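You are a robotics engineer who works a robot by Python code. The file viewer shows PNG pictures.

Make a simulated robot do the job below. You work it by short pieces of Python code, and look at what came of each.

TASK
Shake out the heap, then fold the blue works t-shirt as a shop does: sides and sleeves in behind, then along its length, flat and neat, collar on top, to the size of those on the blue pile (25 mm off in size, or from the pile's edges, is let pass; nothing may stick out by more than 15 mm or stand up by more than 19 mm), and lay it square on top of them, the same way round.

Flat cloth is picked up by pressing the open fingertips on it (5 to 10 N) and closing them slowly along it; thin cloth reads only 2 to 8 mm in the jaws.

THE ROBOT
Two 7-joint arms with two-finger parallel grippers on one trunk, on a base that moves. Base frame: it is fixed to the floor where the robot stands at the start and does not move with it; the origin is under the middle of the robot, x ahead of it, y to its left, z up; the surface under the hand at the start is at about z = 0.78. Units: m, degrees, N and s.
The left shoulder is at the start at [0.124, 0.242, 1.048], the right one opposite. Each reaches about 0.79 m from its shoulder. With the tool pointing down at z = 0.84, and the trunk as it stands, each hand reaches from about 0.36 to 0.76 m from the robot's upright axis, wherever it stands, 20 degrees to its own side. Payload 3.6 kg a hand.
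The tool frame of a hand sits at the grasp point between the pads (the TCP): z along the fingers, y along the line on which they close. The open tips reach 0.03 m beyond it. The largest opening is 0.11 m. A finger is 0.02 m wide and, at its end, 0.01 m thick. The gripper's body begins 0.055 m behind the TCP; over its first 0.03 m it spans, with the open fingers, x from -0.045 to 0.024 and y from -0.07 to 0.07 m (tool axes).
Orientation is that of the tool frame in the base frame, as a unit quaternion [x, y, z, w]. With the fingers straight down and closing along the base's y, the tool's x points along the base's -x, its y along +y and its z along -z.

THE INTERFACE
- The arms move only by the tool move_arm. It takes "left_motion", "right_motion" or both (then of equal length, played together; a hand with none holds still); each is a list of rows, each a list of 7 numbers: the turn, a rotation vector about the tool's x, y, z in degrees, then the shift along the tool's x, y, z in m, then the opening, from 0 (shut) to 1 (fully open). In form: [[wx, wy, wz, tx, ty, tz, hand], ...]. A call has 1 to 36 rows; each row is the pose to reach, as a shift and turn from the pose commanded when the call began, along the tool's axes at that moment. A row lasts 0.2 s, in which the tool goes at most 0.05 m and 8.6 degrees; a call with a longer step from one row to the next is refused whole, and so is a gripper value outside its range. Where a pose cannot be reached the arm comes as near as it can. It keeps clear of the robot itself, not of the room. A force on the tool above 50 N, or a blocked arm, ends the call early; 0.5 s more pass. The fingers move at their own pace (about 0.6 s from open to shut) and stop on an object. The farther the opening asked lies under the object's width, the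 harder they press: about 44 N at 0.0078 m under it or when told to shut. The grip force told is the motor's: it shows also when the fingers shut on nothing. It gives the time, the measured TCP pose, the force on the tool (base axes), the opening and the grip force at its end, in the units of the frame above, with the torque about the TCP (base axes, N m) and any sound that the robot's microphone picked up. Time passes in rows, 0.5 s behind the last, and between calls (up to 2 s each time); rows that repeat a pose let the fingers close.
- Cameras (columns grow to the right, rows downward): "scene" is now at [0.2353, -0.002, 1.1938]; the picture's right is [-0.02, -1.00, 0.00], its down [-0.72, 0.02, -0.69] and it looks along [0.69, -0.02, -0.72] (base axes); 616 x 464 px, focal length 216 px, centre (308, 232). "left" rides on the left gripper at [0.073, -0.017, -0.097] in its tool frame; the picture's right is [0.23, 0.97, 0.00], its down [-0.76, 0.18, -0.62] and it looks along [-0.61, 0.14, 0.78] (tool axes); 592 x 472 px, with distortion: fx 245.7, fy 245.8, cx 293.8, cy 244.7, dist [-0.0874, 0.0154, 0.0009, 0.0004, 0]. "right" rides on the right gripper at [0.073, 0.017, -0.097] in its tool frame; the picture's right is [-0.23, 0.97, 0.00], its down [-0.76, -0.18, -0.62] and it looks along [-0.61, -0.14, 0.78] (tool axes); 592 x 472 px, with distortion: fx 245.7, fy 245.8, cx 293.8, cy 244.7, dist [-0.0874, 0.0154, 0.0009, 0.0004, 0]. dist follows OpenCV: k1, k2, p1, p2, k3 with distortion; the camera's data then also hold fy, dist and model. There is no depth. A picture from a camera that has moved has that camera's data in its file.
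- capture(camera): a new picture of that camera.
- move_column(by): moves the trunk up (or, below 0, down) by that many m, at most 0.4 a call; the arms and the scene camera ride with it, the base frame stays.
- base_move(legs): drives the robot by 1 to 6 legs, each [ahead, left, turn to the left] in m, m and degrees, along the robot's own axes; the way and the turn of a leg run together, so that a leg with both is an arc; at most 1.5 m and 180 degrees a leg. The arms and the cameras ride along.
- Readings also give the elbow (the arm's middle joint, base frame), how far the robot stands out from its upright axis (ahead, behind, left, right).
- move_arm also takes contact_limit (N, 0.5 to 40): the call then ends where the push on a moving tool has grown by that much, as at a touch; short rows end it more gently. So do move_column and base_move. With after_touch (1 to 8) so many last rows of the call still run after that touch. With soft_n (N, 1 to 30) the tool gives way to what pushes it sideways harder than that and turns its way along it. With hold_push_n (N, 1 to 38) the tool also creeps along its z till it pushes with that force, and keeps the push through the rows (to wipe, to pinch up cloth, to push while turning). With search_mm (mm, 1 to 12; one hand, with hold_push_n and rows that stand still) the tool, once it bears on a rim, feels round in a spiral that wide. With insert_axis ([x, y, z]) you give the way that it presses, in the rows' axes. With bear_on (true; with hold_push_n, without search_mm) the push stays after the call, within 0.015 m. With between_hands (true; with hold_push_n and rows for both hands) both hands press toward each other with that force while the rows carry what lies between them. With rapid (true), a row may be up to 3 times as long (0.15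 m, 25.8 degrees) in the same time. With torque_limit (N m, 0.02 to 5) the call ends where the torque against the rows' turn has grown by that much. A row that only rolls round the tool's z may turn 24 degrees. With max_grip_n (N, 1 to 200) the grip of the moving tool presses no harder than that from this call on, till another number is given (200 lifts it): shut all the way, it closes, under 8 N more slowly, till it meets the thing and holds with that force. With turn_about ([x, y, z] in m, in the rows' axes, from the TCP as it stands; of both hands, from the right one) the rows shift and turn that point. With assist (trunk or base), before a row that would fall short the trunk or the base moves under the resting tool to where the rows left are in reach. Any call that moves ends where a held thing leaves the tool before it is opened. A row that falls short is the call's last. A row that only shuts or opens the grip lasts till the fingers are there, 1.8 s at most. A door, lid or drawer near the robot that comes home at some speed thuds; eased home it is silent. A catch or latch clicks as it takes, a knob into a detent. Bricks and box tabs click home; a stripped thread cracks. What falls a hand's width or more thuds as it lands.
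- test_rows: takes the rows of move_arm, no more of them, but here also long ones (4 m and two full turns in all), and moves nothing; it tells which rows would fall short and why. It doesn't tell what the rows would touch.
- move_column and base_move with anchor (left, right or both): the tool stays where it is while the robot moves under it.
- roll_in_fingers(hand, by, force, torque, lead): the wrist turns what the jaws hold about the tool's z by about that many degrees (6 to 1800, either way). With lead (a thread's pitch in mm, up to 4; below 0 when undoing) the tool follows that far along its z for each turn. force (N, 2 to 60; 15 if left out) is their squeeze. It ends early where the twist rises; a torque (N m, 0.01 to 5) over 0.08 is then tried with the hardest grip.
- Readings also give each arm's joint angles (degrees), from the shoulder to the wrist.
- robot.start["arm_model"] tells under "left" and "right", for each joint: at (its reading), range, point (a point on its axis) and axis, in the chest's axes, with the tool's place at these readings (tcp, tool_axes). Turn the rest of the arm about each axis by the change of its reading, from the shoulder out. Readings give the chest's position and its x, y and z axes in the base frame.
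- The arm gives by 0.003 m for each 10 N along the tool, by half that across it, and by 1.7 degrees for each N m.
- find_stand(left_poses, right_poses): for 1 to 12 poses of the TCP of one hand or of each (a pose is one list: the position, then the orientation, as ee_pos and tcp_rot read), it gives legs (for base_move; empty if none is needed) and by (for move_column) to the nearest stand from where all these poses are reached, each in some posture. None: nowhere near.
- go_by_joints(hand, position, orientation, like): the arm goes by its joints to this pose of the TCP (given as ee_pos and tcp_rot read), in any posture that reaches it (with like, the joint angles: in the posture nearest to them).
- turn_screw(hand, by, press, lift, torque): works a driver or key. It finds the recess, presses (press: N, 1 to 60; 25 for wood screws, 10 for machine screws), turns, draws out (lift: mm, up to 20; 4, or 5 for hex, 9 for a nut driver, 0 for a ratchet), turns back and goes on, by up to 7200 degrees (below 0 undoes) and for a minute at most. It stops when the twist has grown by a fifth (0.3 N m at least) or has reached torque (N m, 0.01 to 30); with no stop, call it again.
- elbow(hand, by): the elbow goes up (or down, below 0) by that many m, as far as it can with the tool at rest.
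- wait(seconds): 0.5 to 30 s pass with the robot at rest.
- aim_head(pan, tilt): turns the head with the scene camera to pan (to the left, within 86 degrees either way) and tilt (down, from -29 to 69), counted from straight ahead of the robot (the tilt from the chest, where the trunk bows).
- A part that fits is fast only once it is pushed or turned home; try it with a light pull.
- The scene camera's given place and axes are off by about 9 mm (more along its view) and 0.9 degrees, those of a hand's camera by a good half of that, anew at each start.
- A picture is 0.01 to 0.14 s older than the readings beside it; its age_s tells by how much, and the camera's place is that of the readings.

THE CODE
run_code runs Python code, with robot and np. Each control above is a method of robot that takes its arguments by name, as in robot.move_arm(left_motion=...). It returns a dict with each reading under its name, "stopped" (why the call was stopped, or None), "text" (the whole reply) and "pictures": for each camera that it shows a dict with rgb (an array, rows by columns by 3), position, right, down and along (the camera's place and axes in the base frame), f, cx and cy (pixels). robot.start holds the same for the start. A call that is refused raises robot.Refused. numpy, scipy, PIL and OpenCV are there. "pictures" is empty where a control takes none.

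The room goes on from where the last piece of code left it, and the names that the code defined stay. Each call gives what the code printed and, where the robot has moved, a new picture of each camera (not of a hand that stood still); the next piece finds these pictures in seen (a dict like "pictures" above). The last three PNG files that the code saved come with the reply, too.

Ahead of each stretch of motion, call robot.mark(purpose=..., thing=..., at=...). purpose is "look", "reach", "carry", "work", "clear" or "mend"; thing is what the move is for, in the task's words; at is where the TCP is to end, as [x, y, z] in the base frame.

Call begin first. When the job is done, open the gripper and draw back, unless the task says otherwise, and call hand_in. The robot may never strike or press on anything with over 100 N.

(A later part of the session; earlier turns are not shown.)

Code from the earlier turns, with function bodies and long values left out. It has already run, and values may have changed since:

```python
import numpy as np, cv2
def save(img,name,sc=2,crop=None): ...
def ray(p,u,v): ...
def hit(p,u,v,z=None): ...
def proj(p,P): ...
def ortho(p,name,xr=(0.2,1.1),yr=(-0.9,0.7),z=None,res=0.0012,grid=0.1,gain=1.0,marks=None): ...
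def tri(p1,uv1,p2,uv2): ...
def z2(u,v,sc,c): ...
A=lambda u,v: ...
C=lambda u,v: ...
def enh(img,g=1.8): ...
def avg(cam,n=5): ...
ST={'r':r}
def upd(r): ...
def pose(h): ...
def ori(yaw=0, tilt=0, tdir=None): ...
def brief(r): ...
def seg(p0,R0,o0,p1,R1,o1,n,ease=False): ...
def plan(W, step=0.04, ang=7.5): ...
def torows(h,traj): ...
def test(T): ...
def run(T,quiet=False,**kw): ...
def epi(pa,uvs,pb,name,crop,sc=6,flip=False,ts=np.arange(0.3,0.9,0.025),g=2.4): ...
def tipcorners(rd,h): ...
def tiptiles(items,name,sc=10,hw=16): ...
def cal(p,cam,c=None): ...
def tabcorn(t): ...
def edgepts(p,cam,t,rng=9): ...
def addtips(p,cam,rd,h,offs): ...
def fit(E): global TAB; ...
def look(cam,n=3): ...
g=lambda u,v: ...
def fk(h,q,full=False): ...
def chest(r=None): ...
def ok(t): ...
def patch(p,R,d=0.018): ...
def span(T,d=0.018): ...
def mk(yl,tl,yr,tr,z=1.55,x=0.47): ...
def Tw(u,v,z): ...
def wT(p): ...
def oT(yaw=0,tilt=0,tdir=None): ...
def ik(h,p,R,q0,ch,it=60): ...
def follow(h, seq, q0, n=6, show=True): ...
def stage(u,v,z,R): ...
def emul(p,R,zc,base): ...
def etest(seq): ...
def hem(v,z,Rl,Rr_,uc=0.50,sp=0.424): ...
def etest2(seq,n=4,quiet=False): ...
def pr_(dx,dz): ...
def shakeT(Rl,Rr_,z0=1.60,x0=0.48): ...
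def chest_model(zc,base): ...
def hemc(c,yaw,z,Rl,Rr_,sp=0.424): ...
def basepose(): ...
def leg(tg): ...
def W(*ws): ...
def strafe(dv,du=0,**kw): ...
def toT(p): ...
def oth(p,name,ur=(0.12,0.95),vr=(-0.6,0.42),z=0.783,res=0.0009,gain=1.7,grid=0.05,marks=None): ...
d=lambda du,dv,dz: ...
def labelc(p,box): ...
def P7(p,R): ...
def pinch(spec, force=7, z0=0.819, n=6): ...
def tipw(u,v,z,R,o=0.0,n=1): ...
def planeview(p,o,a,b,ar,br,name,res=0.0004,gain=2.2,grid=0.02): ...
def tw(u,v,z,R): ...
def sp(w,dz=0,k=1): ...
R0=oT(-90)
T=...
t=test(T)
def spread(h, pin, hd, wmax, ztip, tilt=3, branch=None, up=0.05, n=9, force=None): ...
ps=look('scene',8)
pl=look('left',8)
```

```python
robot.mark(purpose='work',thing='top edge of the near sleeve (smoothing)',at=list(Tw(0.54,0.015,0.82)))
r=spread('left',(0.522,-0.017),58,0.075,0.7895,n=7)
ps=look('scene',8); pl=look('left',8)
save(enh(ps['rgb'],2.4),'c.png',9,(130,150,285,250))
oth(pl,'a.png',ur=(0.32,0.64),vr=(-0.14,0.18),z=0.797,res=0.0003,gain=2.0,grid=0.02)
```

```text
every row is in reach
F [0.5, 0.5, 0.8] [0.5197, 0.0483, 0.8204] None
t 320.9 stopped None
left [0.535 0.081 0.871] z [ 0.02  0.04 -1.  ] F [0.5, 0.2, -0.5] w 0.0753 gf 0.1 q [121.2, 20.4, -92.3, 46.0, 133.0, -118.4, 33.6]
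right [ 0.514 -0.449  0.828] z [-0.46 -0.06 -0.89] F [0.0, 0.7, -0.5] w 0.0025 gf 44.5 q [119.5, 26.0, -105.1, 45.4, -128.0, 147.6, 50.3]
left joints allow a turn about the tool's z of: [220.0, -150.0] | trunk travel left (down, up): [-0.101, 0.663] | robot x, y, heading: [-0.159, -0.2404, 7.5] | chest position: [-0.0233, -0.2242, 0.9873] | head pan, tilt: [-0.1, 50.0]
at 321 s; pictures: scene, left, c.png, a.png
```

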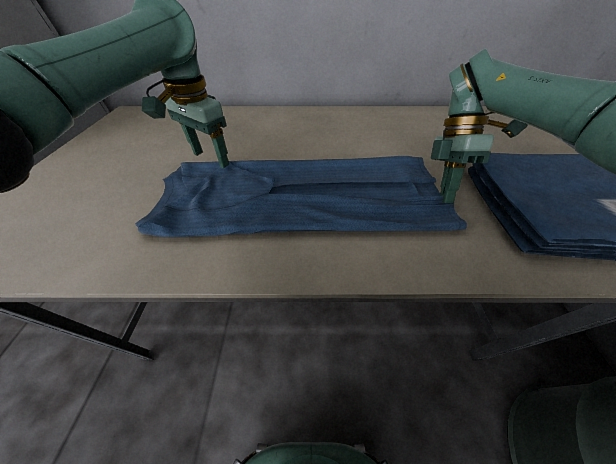

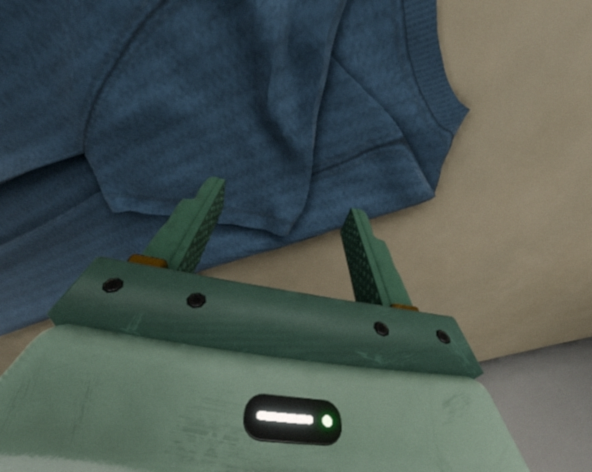

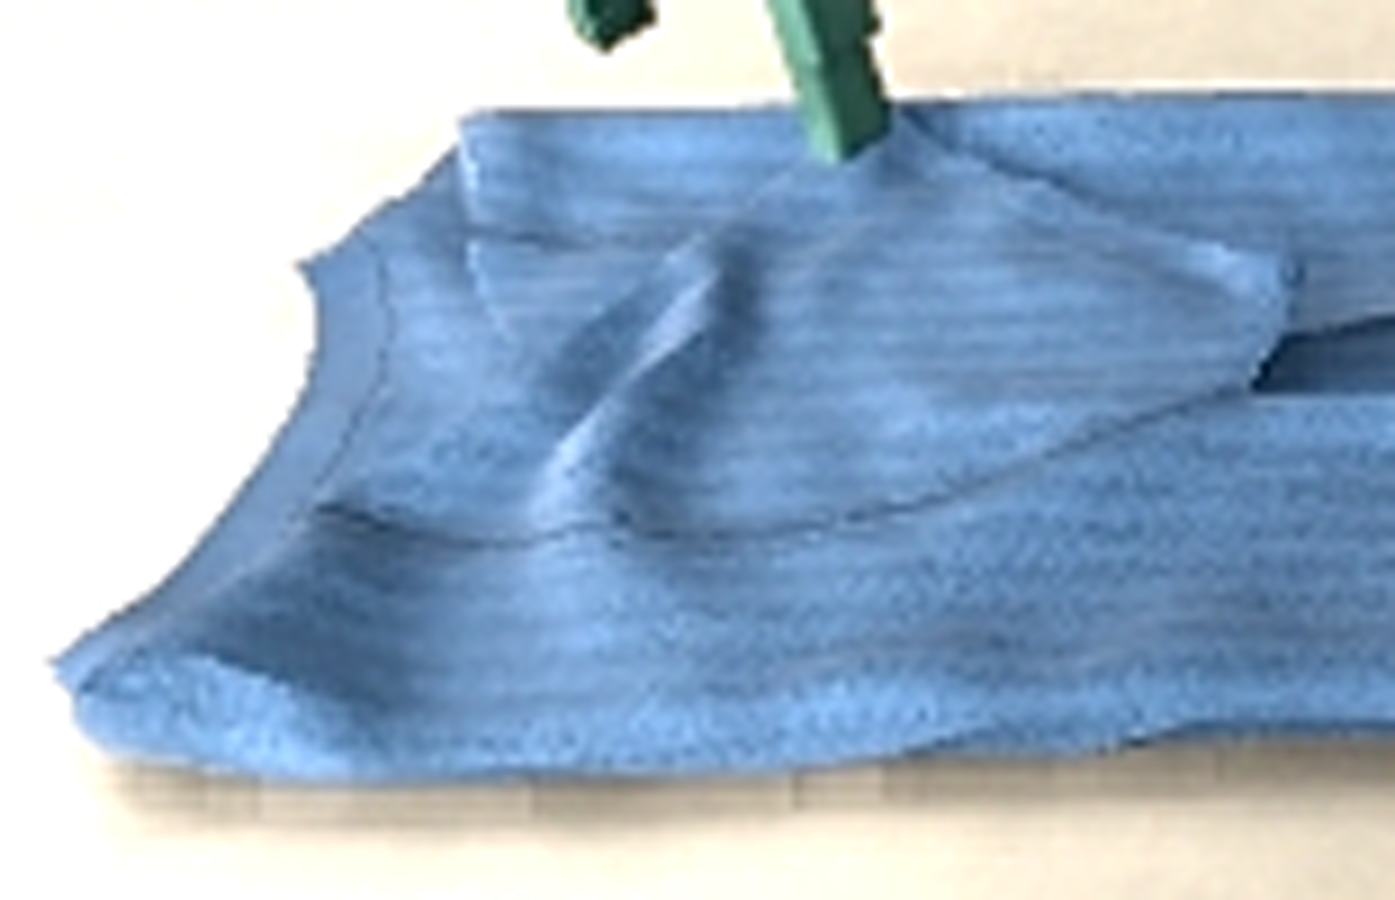

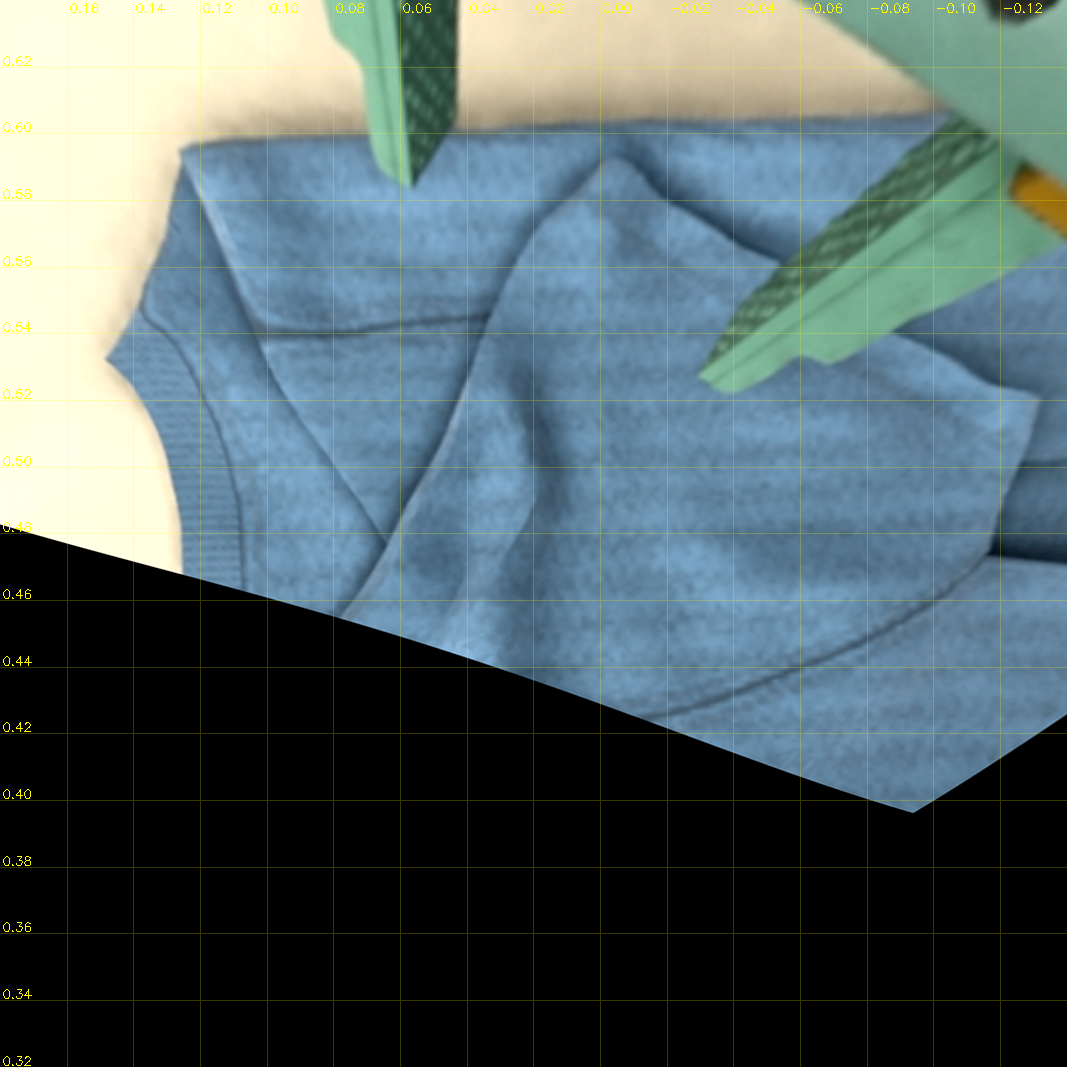

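```python
robot.mark(purpose='reach',thing='near shoulder of the t-shirt',at=list(Tw(0.42,0.087,0.82)))
T=plan({'left':[(Tw(0.42,0.088,0.868),oT(-27),0.04/0.11,4)]})
t=test(T)
if ok(t): r=run(T)
ps=look('scene',8); pl=look('left',8)
save(enh(pl['rgb'],2.0),'b.png',3,(60,0,500,300))
oth(pl,'a.png',ur=(0.30,0.56),vr=(-0.1,0.18),z=0.793,res=0.00025,gain=2.0,grid=0.02)
```

```text
every row is in reach
t 322.2 stopped None
left [0.406 0.139 0.868] z [ 0.01  0.   -1.  ] F [0.5, 0.1, -0.4] w 0.0403 gf 0.0 q [126.3, 51.1, -96.3, 90.9, 136.9, -115.7, 50.9]
right [ 0.514 -0.449  0.828] z [-0.46 -0.06 -0.89] F [0.2, 1.0, 0.2] w 0.0025 gf 44.0 q [119.4, 25.9, -105.1, 45.3, -128.0, 147.5, 50.3]
left joints allow a turn about the tool's z of: [250.0, -140.0] | trunk travel left (down, up): [-0.101, 0.663] | robot x, y, heading: [-0.159, -0.2404, 7.5] | chest position: [-0.0235, -0.2244, 0.9878] | head pan, tilt: [-0.1, 50.0]
at 322 s; pictures: scene, left, b.png, a.png
```

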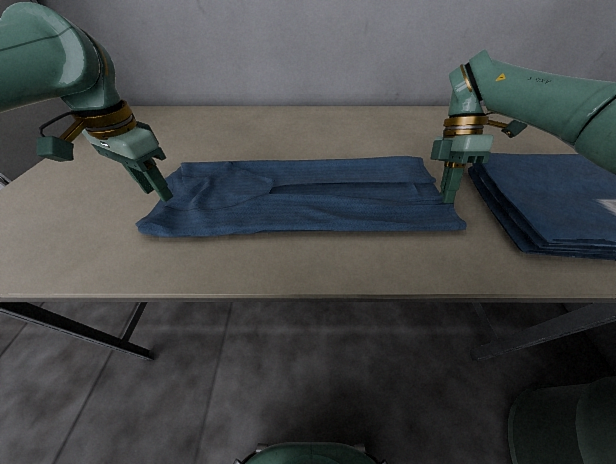

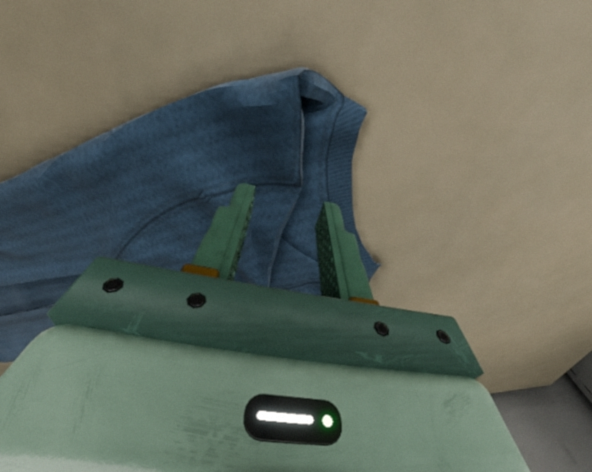

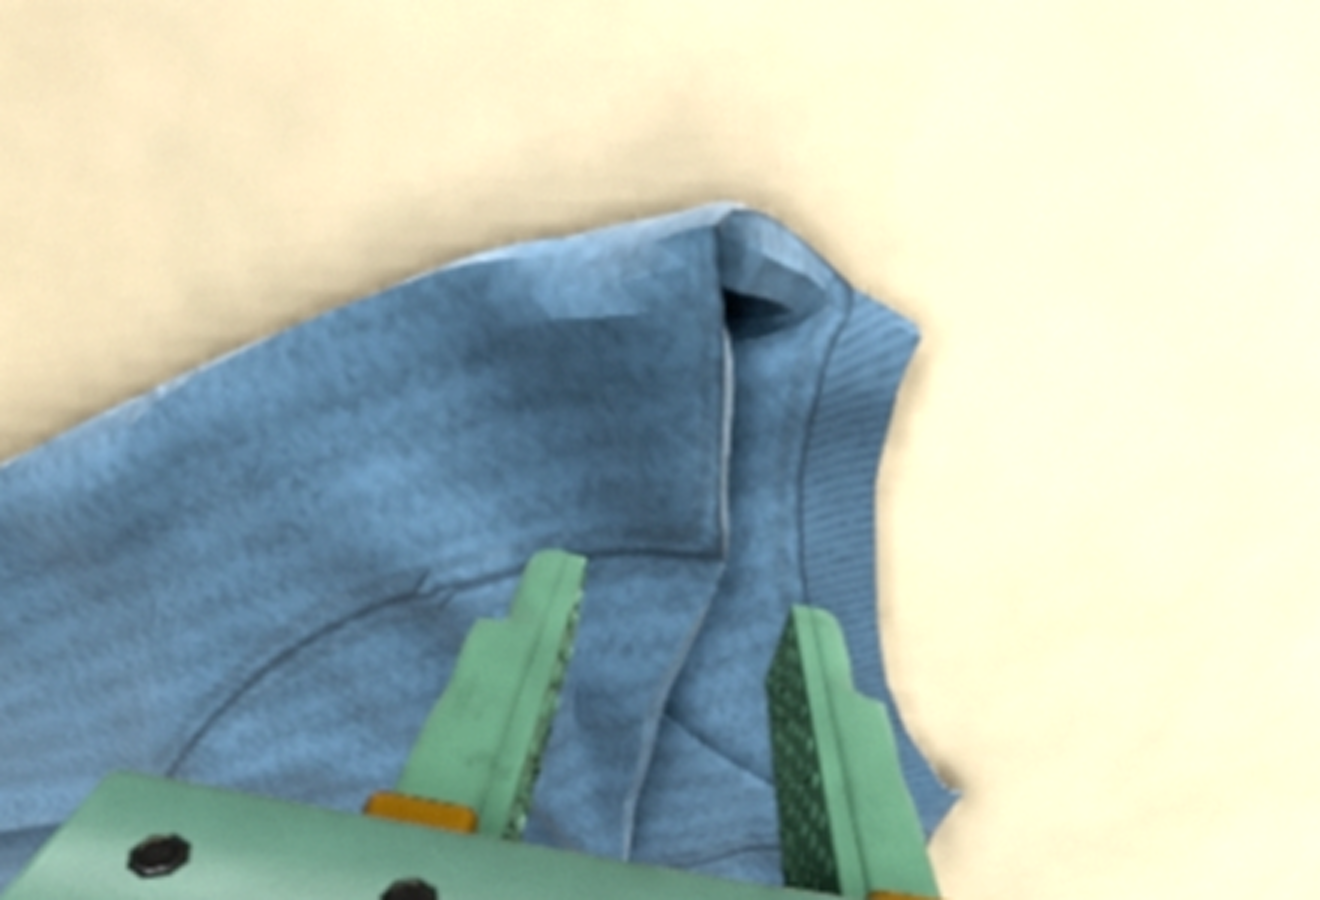

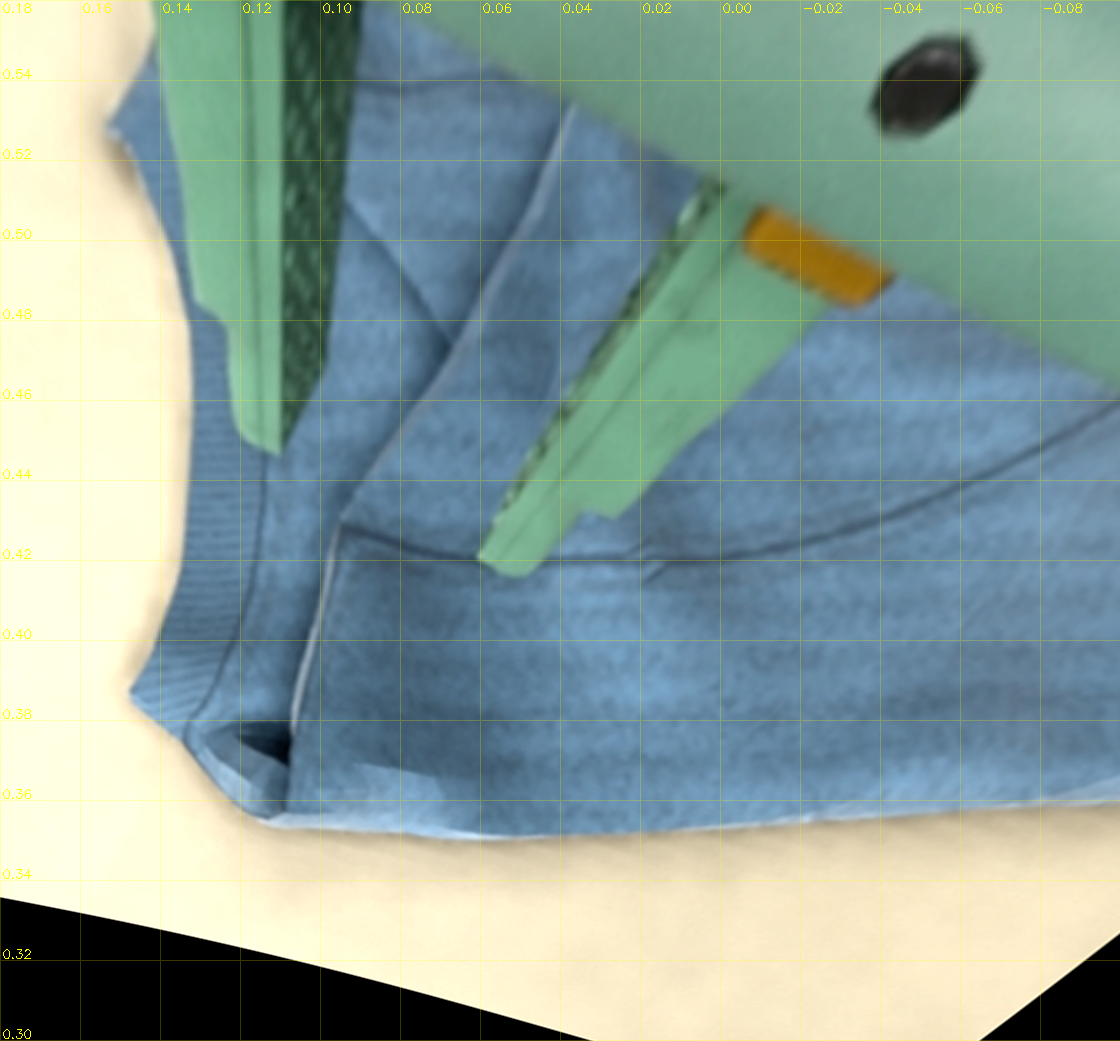

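```python
R_=oT(-24);nn=np.array([0.41,0.91]);c=np.array([0.427,0.0935])-0.006*nn
o=0.034/0.11
T=plan({'left':[(Tw(*c,0.84),R_,o,1),(Tw(*c,0.8185),R_,o,2),(Tw(*(c-0.004*nn),0.8185),R_,0.0,6),(Tw(*(c-0.004*nn),0.8187),R_,0.0,1)]})
t=test(T)
if ok(t): r=run(T)
ps=look('scene',4); pl=look('left',4)
save(enh(pl['rgb'],2.0),'b.png',3,(60,0,500,300))
```

```text
every row is in reach
t 325.7 stopped None
left [0.409 0.137 0.818] z [ 0.  0. -1.] F [0.5, 0.4, 1.1] w 0.002 gf 44.1 q [120.1, 51.1, -96.3, 91.4, 130.0, -109.2, 50.9]
right [ 0.514 -0.449  0.829] z [-0.46 -0.06 -0.89] F [0.1, 0.7, 0.1] w 0.0025 gf 43.9 q [119.4, 25.9, -105.1, 45.3, -128.0, 147.5, 50.2]
left joints allow a turn about the tool's z of: [250.0, -140.0] | trunk travel left (down, up): [-0.101, 0.663] | robot x, y, heading: [-0.159, -0.2404, 7.5] | chest position: [-0.0237, -0.2244, 0.9878] | head pan, tilt: [-0.1, 50.0]
at 326 s; pictures: scene, left, b.png
```

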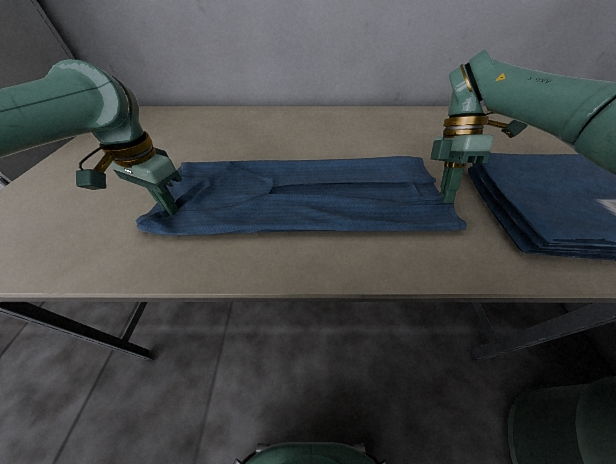

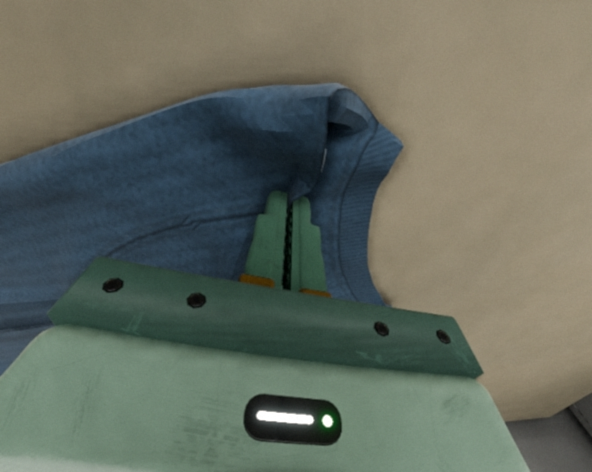

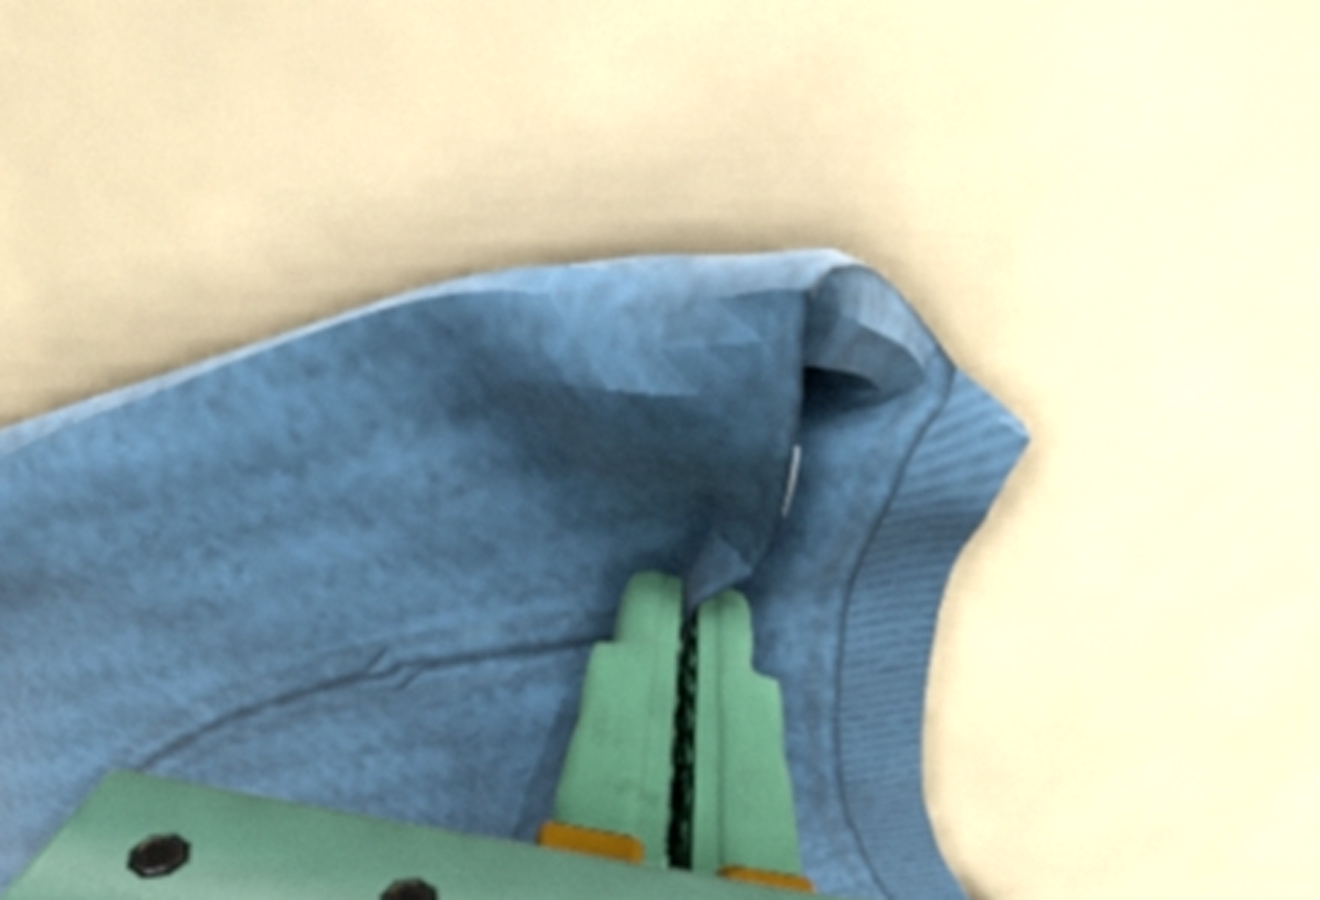

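```python
robot.mark(purpose='work',thing='near side of the t-shirt',at=list(Tw(0.37,0.10,0.84)))
T=plan({'left':[tipw(0.415,0.087,0.808,oT(-23,5,-110),0,2),tipw(0.39,0.091,0.818,oT(-21,12,-105),0,3),tipw(0.368,0.092,0.812,oT(-20,22,-105),0,3)],
        'right':[tipw(0.438,-0.511,0.806,oT(-270,28,180),0,1),tipw(0.434,-0.512,0.808,oT(-270,28,180),0,1),tipw(0.430,-0.513,0.806,oT(-270,28,180),0,1)]})
t=test(T)
if ok(t): r=run(T)
ps=look('scene',8); pl=look('left',4)
save(enh(pl['rgb'],2.0),'b.png',3,(60,0,500,300))
oth(ps,'a.png',ur=(0.25,0.72),vr=(-0.6,0.2),z=0.79,res=0.0006,gain=2.2,grid=0.05)
oth(pl,'c.png',ur=(0.28,0.56),vr=(-0.1,0.18),z=0.79,res=0.00025,gain=2.0,grid=0.02)
```

```text
every row is in reach
t 328.4 stopped None
left [0.356 0.148 0.84 ] z [-0.05 -0.37 -0.93] F [0.9, 0.1, -0.1] w 0.002 gf 44.5 q [118.2, 64.2, -91.7, 94.5, 147.9, -106.2, 44.4]
right [ 0.504 -0.454  0.833] z [-0.47 -0.06 -0.88] F [-0.1, 0.7, 0.0] w 0.0025 gf 43.9 q [120.1, 28.9, -104.4, 50.5, -127.7, 147.8, 52.1]
left joints allow a turn about the tool's z of: [260.0, -150.0] | right joints allow a turn about the tool's z of: [130.0, -230.0] | trunk travel left (down, up): [-0.101, 0.663] | robot x, y, heading: [-0.159, -0.2404, 7.5] | chest position: [-0.0237, -0.2244, 0.9878] | head pan, tilt: [-0.1, 50.0]
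at 328 s; pictures: scene, right, left, b.png, a.png, c.png
```

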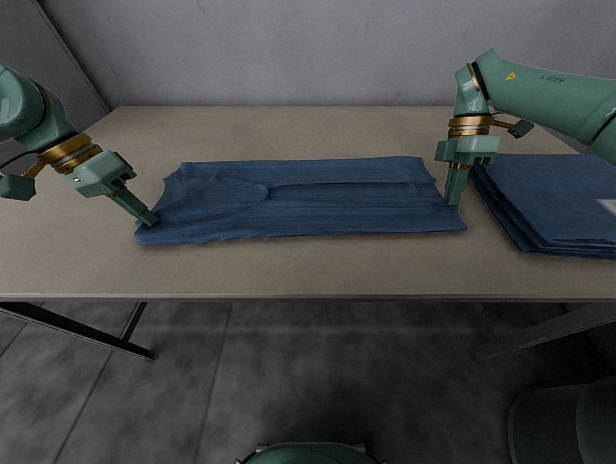

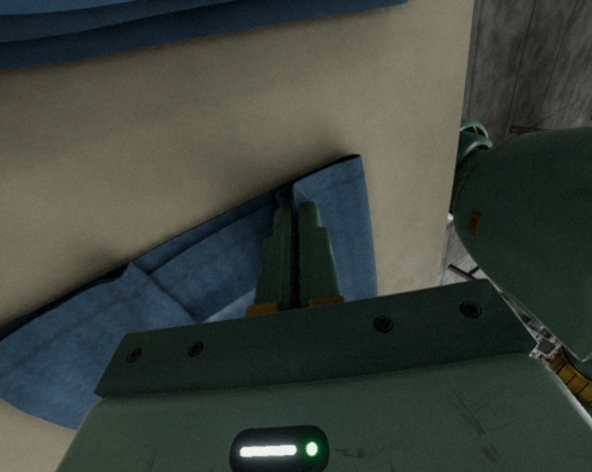

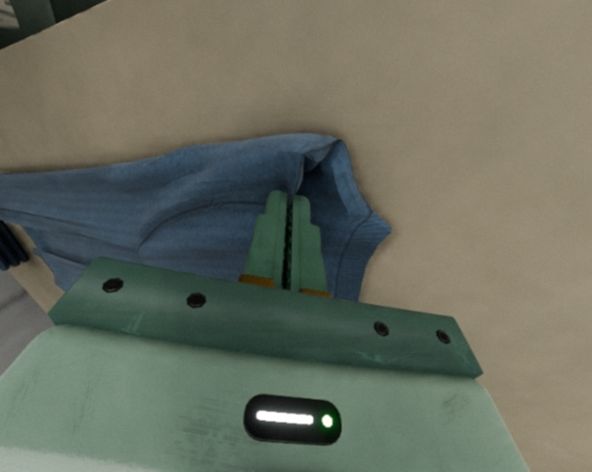

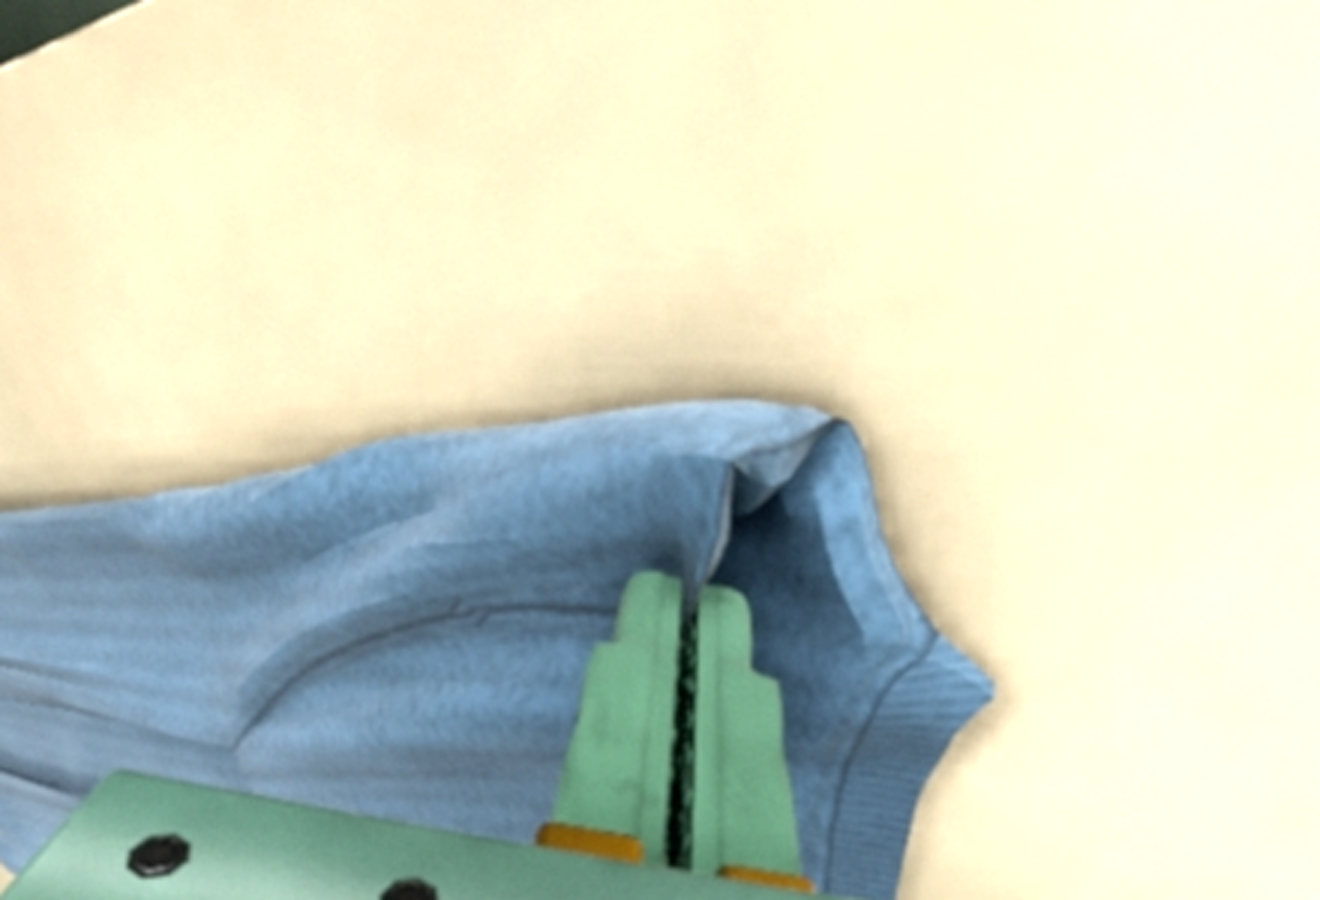

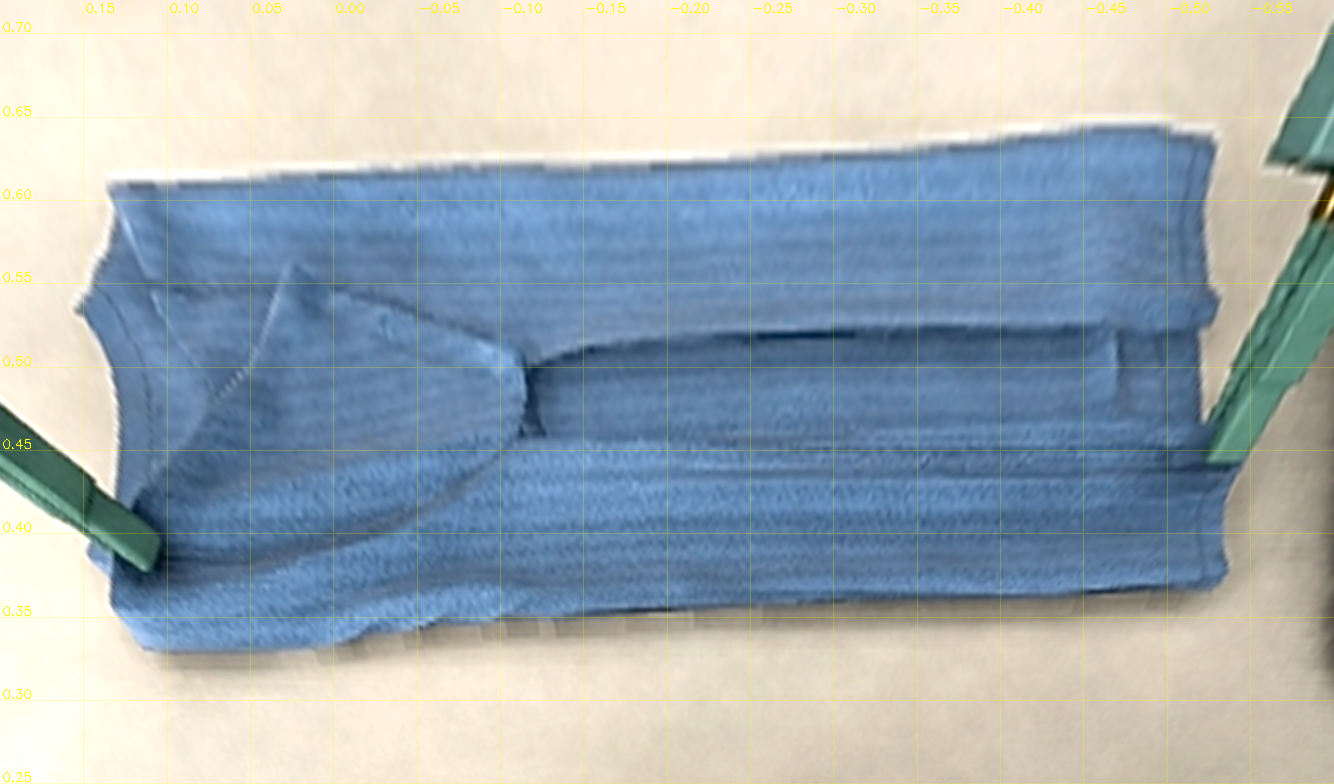

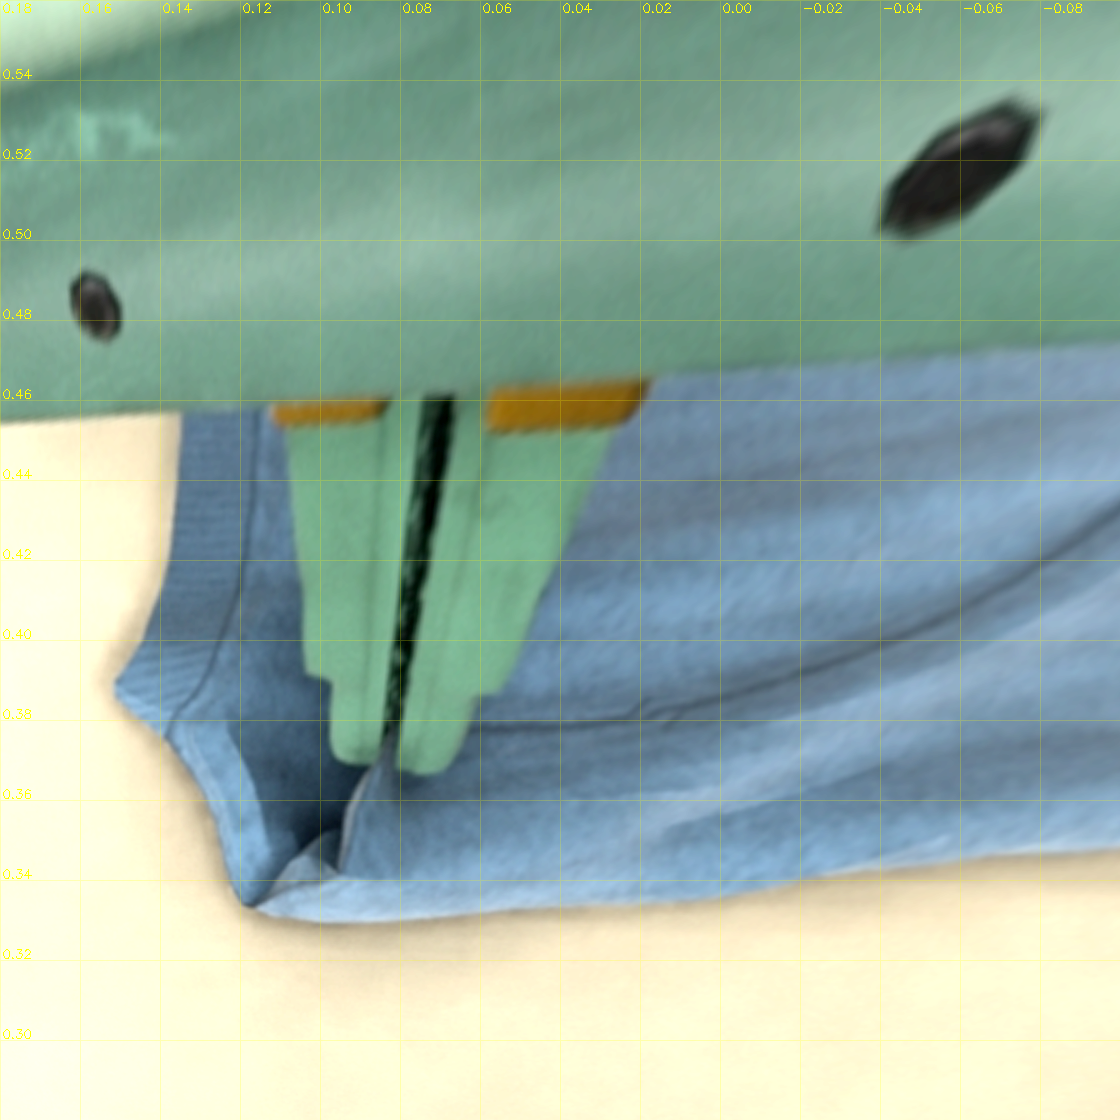

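```python
robot.mark(purpose='clear',thing='near side of the t-shirt',at=list(Tw(0.37,0.14,0.90)))
o=0.13
for tl in (42,35,28):
    R1=oT(-20,tl,-100);R2=oT(-270,28,180)
    T=plan({'left':[tipw(0.379,0.094,0.799,R1,0,4),tipw(0.379,0.095,0.80,R1,o,2),tipw(0.387,0.125,0.802,R1,o,3),tipw(0.38,0.135,0.87,oT(-30,15,-100),0.3,4)],
        'right':[tipw(0.435,-0.513,0.799,R2,0,4),tipw(0.435,-0.513,0.799,R2,o,2),tipw(0.466,-0.515,0.80,oT(-270,22,180),o,3),tipw(0.465,-0.52,0.87,oT(-270,5,180),0.3,4)]})
    t=test(T)
    if ok(t): break
if ok(t): r=run(T)
ps=look('scene',8); pl=look('left',4); pr=look('right',4)
save(enh(pl['rgb'],2.0),'b.png',3,(60,0,500,300))
save(enh(ps['rgb'],2.2),'a.png',4,(125,135,475,265))
save(enh(pr['rgb'],2.0),'c.png',3,(60,0,500,300))
```

```text
every row is in reach
t 332.5 stopped None
left [0.361 0.19  0.899] z [-0.01 -0.26 -0.97] F [0.4, 0.2, -0.1] w 0.0333 gf 0.1 q [119.4, 63.6, -81.1, 89.6, 151.7, -125.2, 43.7]
right [ 0.529 -0.458  0.9  ] z [-0.08 -0.01 -1.  ] F [0.1, 0.4, -0.6] w 0.033 gf 0.1 q [123.8, 39.2, -89.4, 68.1, -130.7, 132.5, 71.3]
left joints allow a turn about the tool's z of: [240.0, -150.0] | right joints allow a turn about the tool's z of: [120.0, -250.0] | trunk travel left (down, up): [-0.101, 0.663] | robot x, y, heading: [-0.1591, -0.2404, 7.5] | chest position: [-0.0234, -0.2243, 0.9874] | head pan, tilt: [-0.1, 50.0]
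at 332 s; pictures: scene, right, left, b.png, a.png, c.png
```

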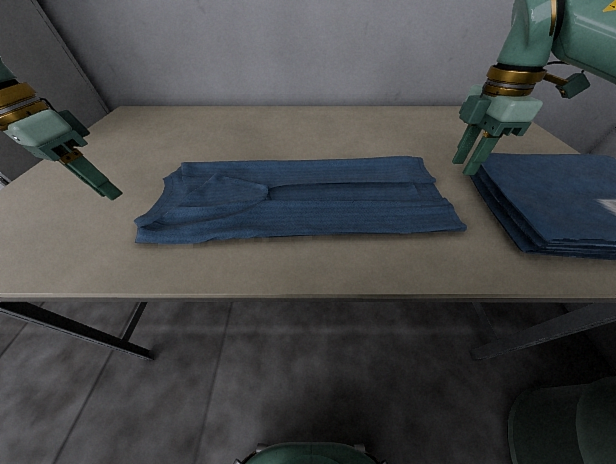

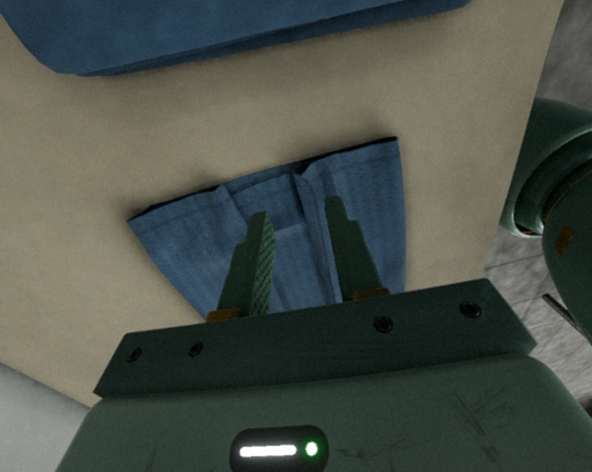

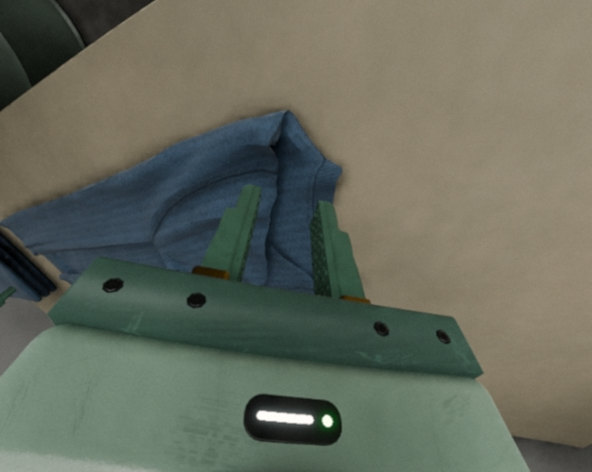

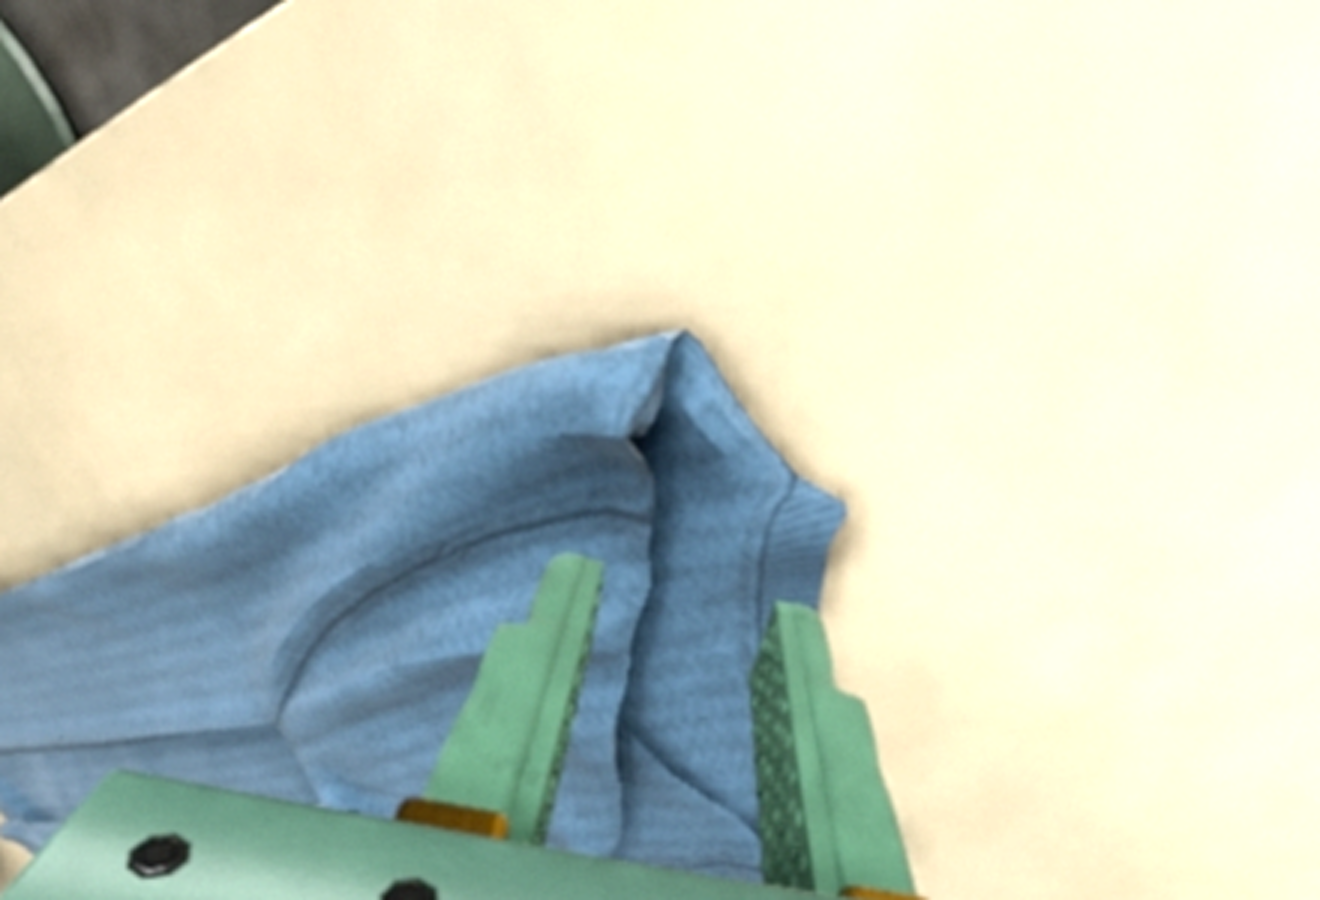

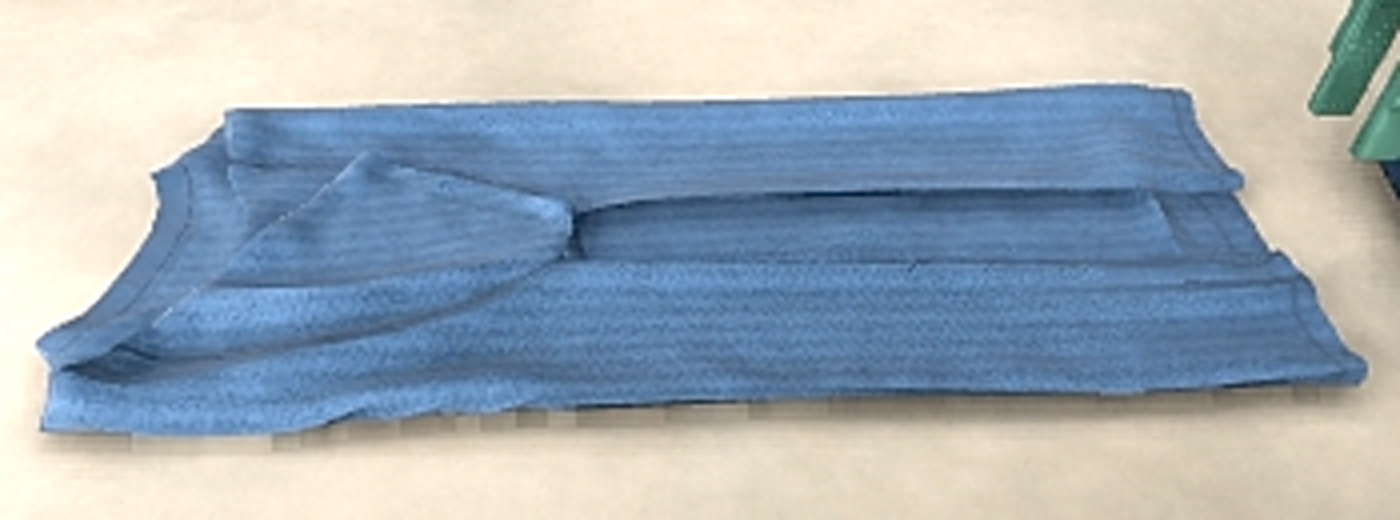

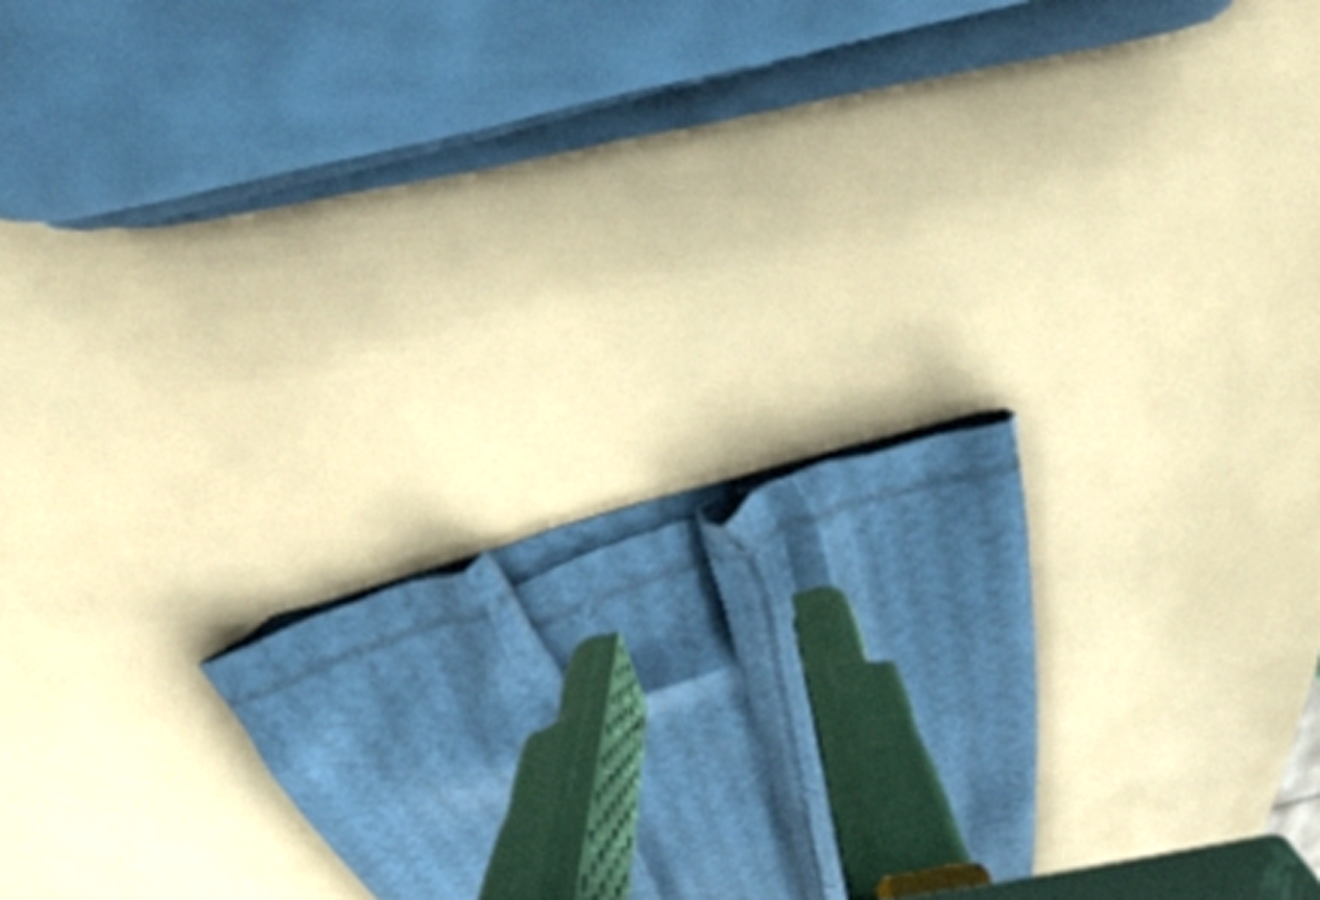

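```python
oth(pr,'c.png',ur=(0.32,0.68),vr=(-0.66,-0.36),z=0.787,res=0.0004,gain=2.0,grid=0.02)
oth(ps,'a.png',ur=(0.25,0.72),vr=(-0.6,0.2),z=0.79,res=0.0006,gain=2.2,grid=0.05)
print([l for l in ST['r']['text'].split('\n') if 'stands out' in l or 'elbow' in l])
for b in [(-0.06,-0.22,-50),(-0.06,-0.30,-50),(-0.06,-0.38,-40)]:
    print(b)
    etest2([(0.987,(-0.12,-0.25,-25),{'left':tw(0.55,-0.1,0.9,oT(-105)),'right':tw(0.42,-0.52,0.88,oT(-320))}),
        (0.987,b,{'left':tw(0.588,-0.51,0.86,oT(-180,12,90)),'right':tw(0.415,-0.51,0.86,oT(0,12,90))}),
        (0.987,b,{'left':tw(0.588,-0.51,0.785,oT(-180,12,90)),'right':tw(0.415,-0.51,0.785,oT(0,12,90))}),
        (0.987,b,{'left':tw(0.578,-0.30,1.0,oT(-180,0,90)),'right':tw(0.405,-0.30,1.0,oT(0,0,90))})],n=6)
```

```text
['left_elbow: [0.0911, 0.303, 1.0049]', 'right_elbow: [0.3001, -0.6028, 1.0329]', 'stands out: [0.72, 0.3, 0.57, 0.48]']
(-0.06, -0.22, -50)
    left hand would fall short: row 24 (row 24: joint 1, 5 at its end; short by 0.044 m and 2.0 degrees; another posture of the arm reaches the last pose)
right hand would fall short: row 20, 21, 22, 23, 24 (row 20: joint 2 at its end; short by 0.047 m and 2.0 degrees; no clear posture reaches the last pose from here; it does with the base 0.0 m ahead and 0.2 to the left)
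(-0.06, -0.3, -50)
    left hand would fall short: row 23, 24 (row 23: joint 1, 5 at its end; short by 0.041 m and 2.0 degrees; another posture of the arm reaches the last pose)
right hand would fall short: row 12, 13, 14, 15, 16, 17, 18, 19, 20, 21, 22, 23, 24 (row 12: joint 2 at its end; short by 0.03 m and 2.0 degrees; no clear posture reaches the last pose from here; it does with the base 0.0 m ahead and 0.2 to the left)
(-0.06, -0.38, -40)
    left hand would fall short: row 23, 24 (row 23: joint 1, 5 at its end; short by 0.022 m and 1.0 degrees; another posture of the arm reaches the last pose)
right hand would fall short: row 12, 13, 14, 15, 16, 17, 18, 19, 20, 21, 22, 23, 24 (row 12: joint 2, 7 at its end; short by 0.011 m and 1.0 degrees; no clear posture reaches the last pose from here; it does with the base 0.0 m ahead and 0.2 to the left)
at 332 s; pictures: scene, c.png, a.png
```

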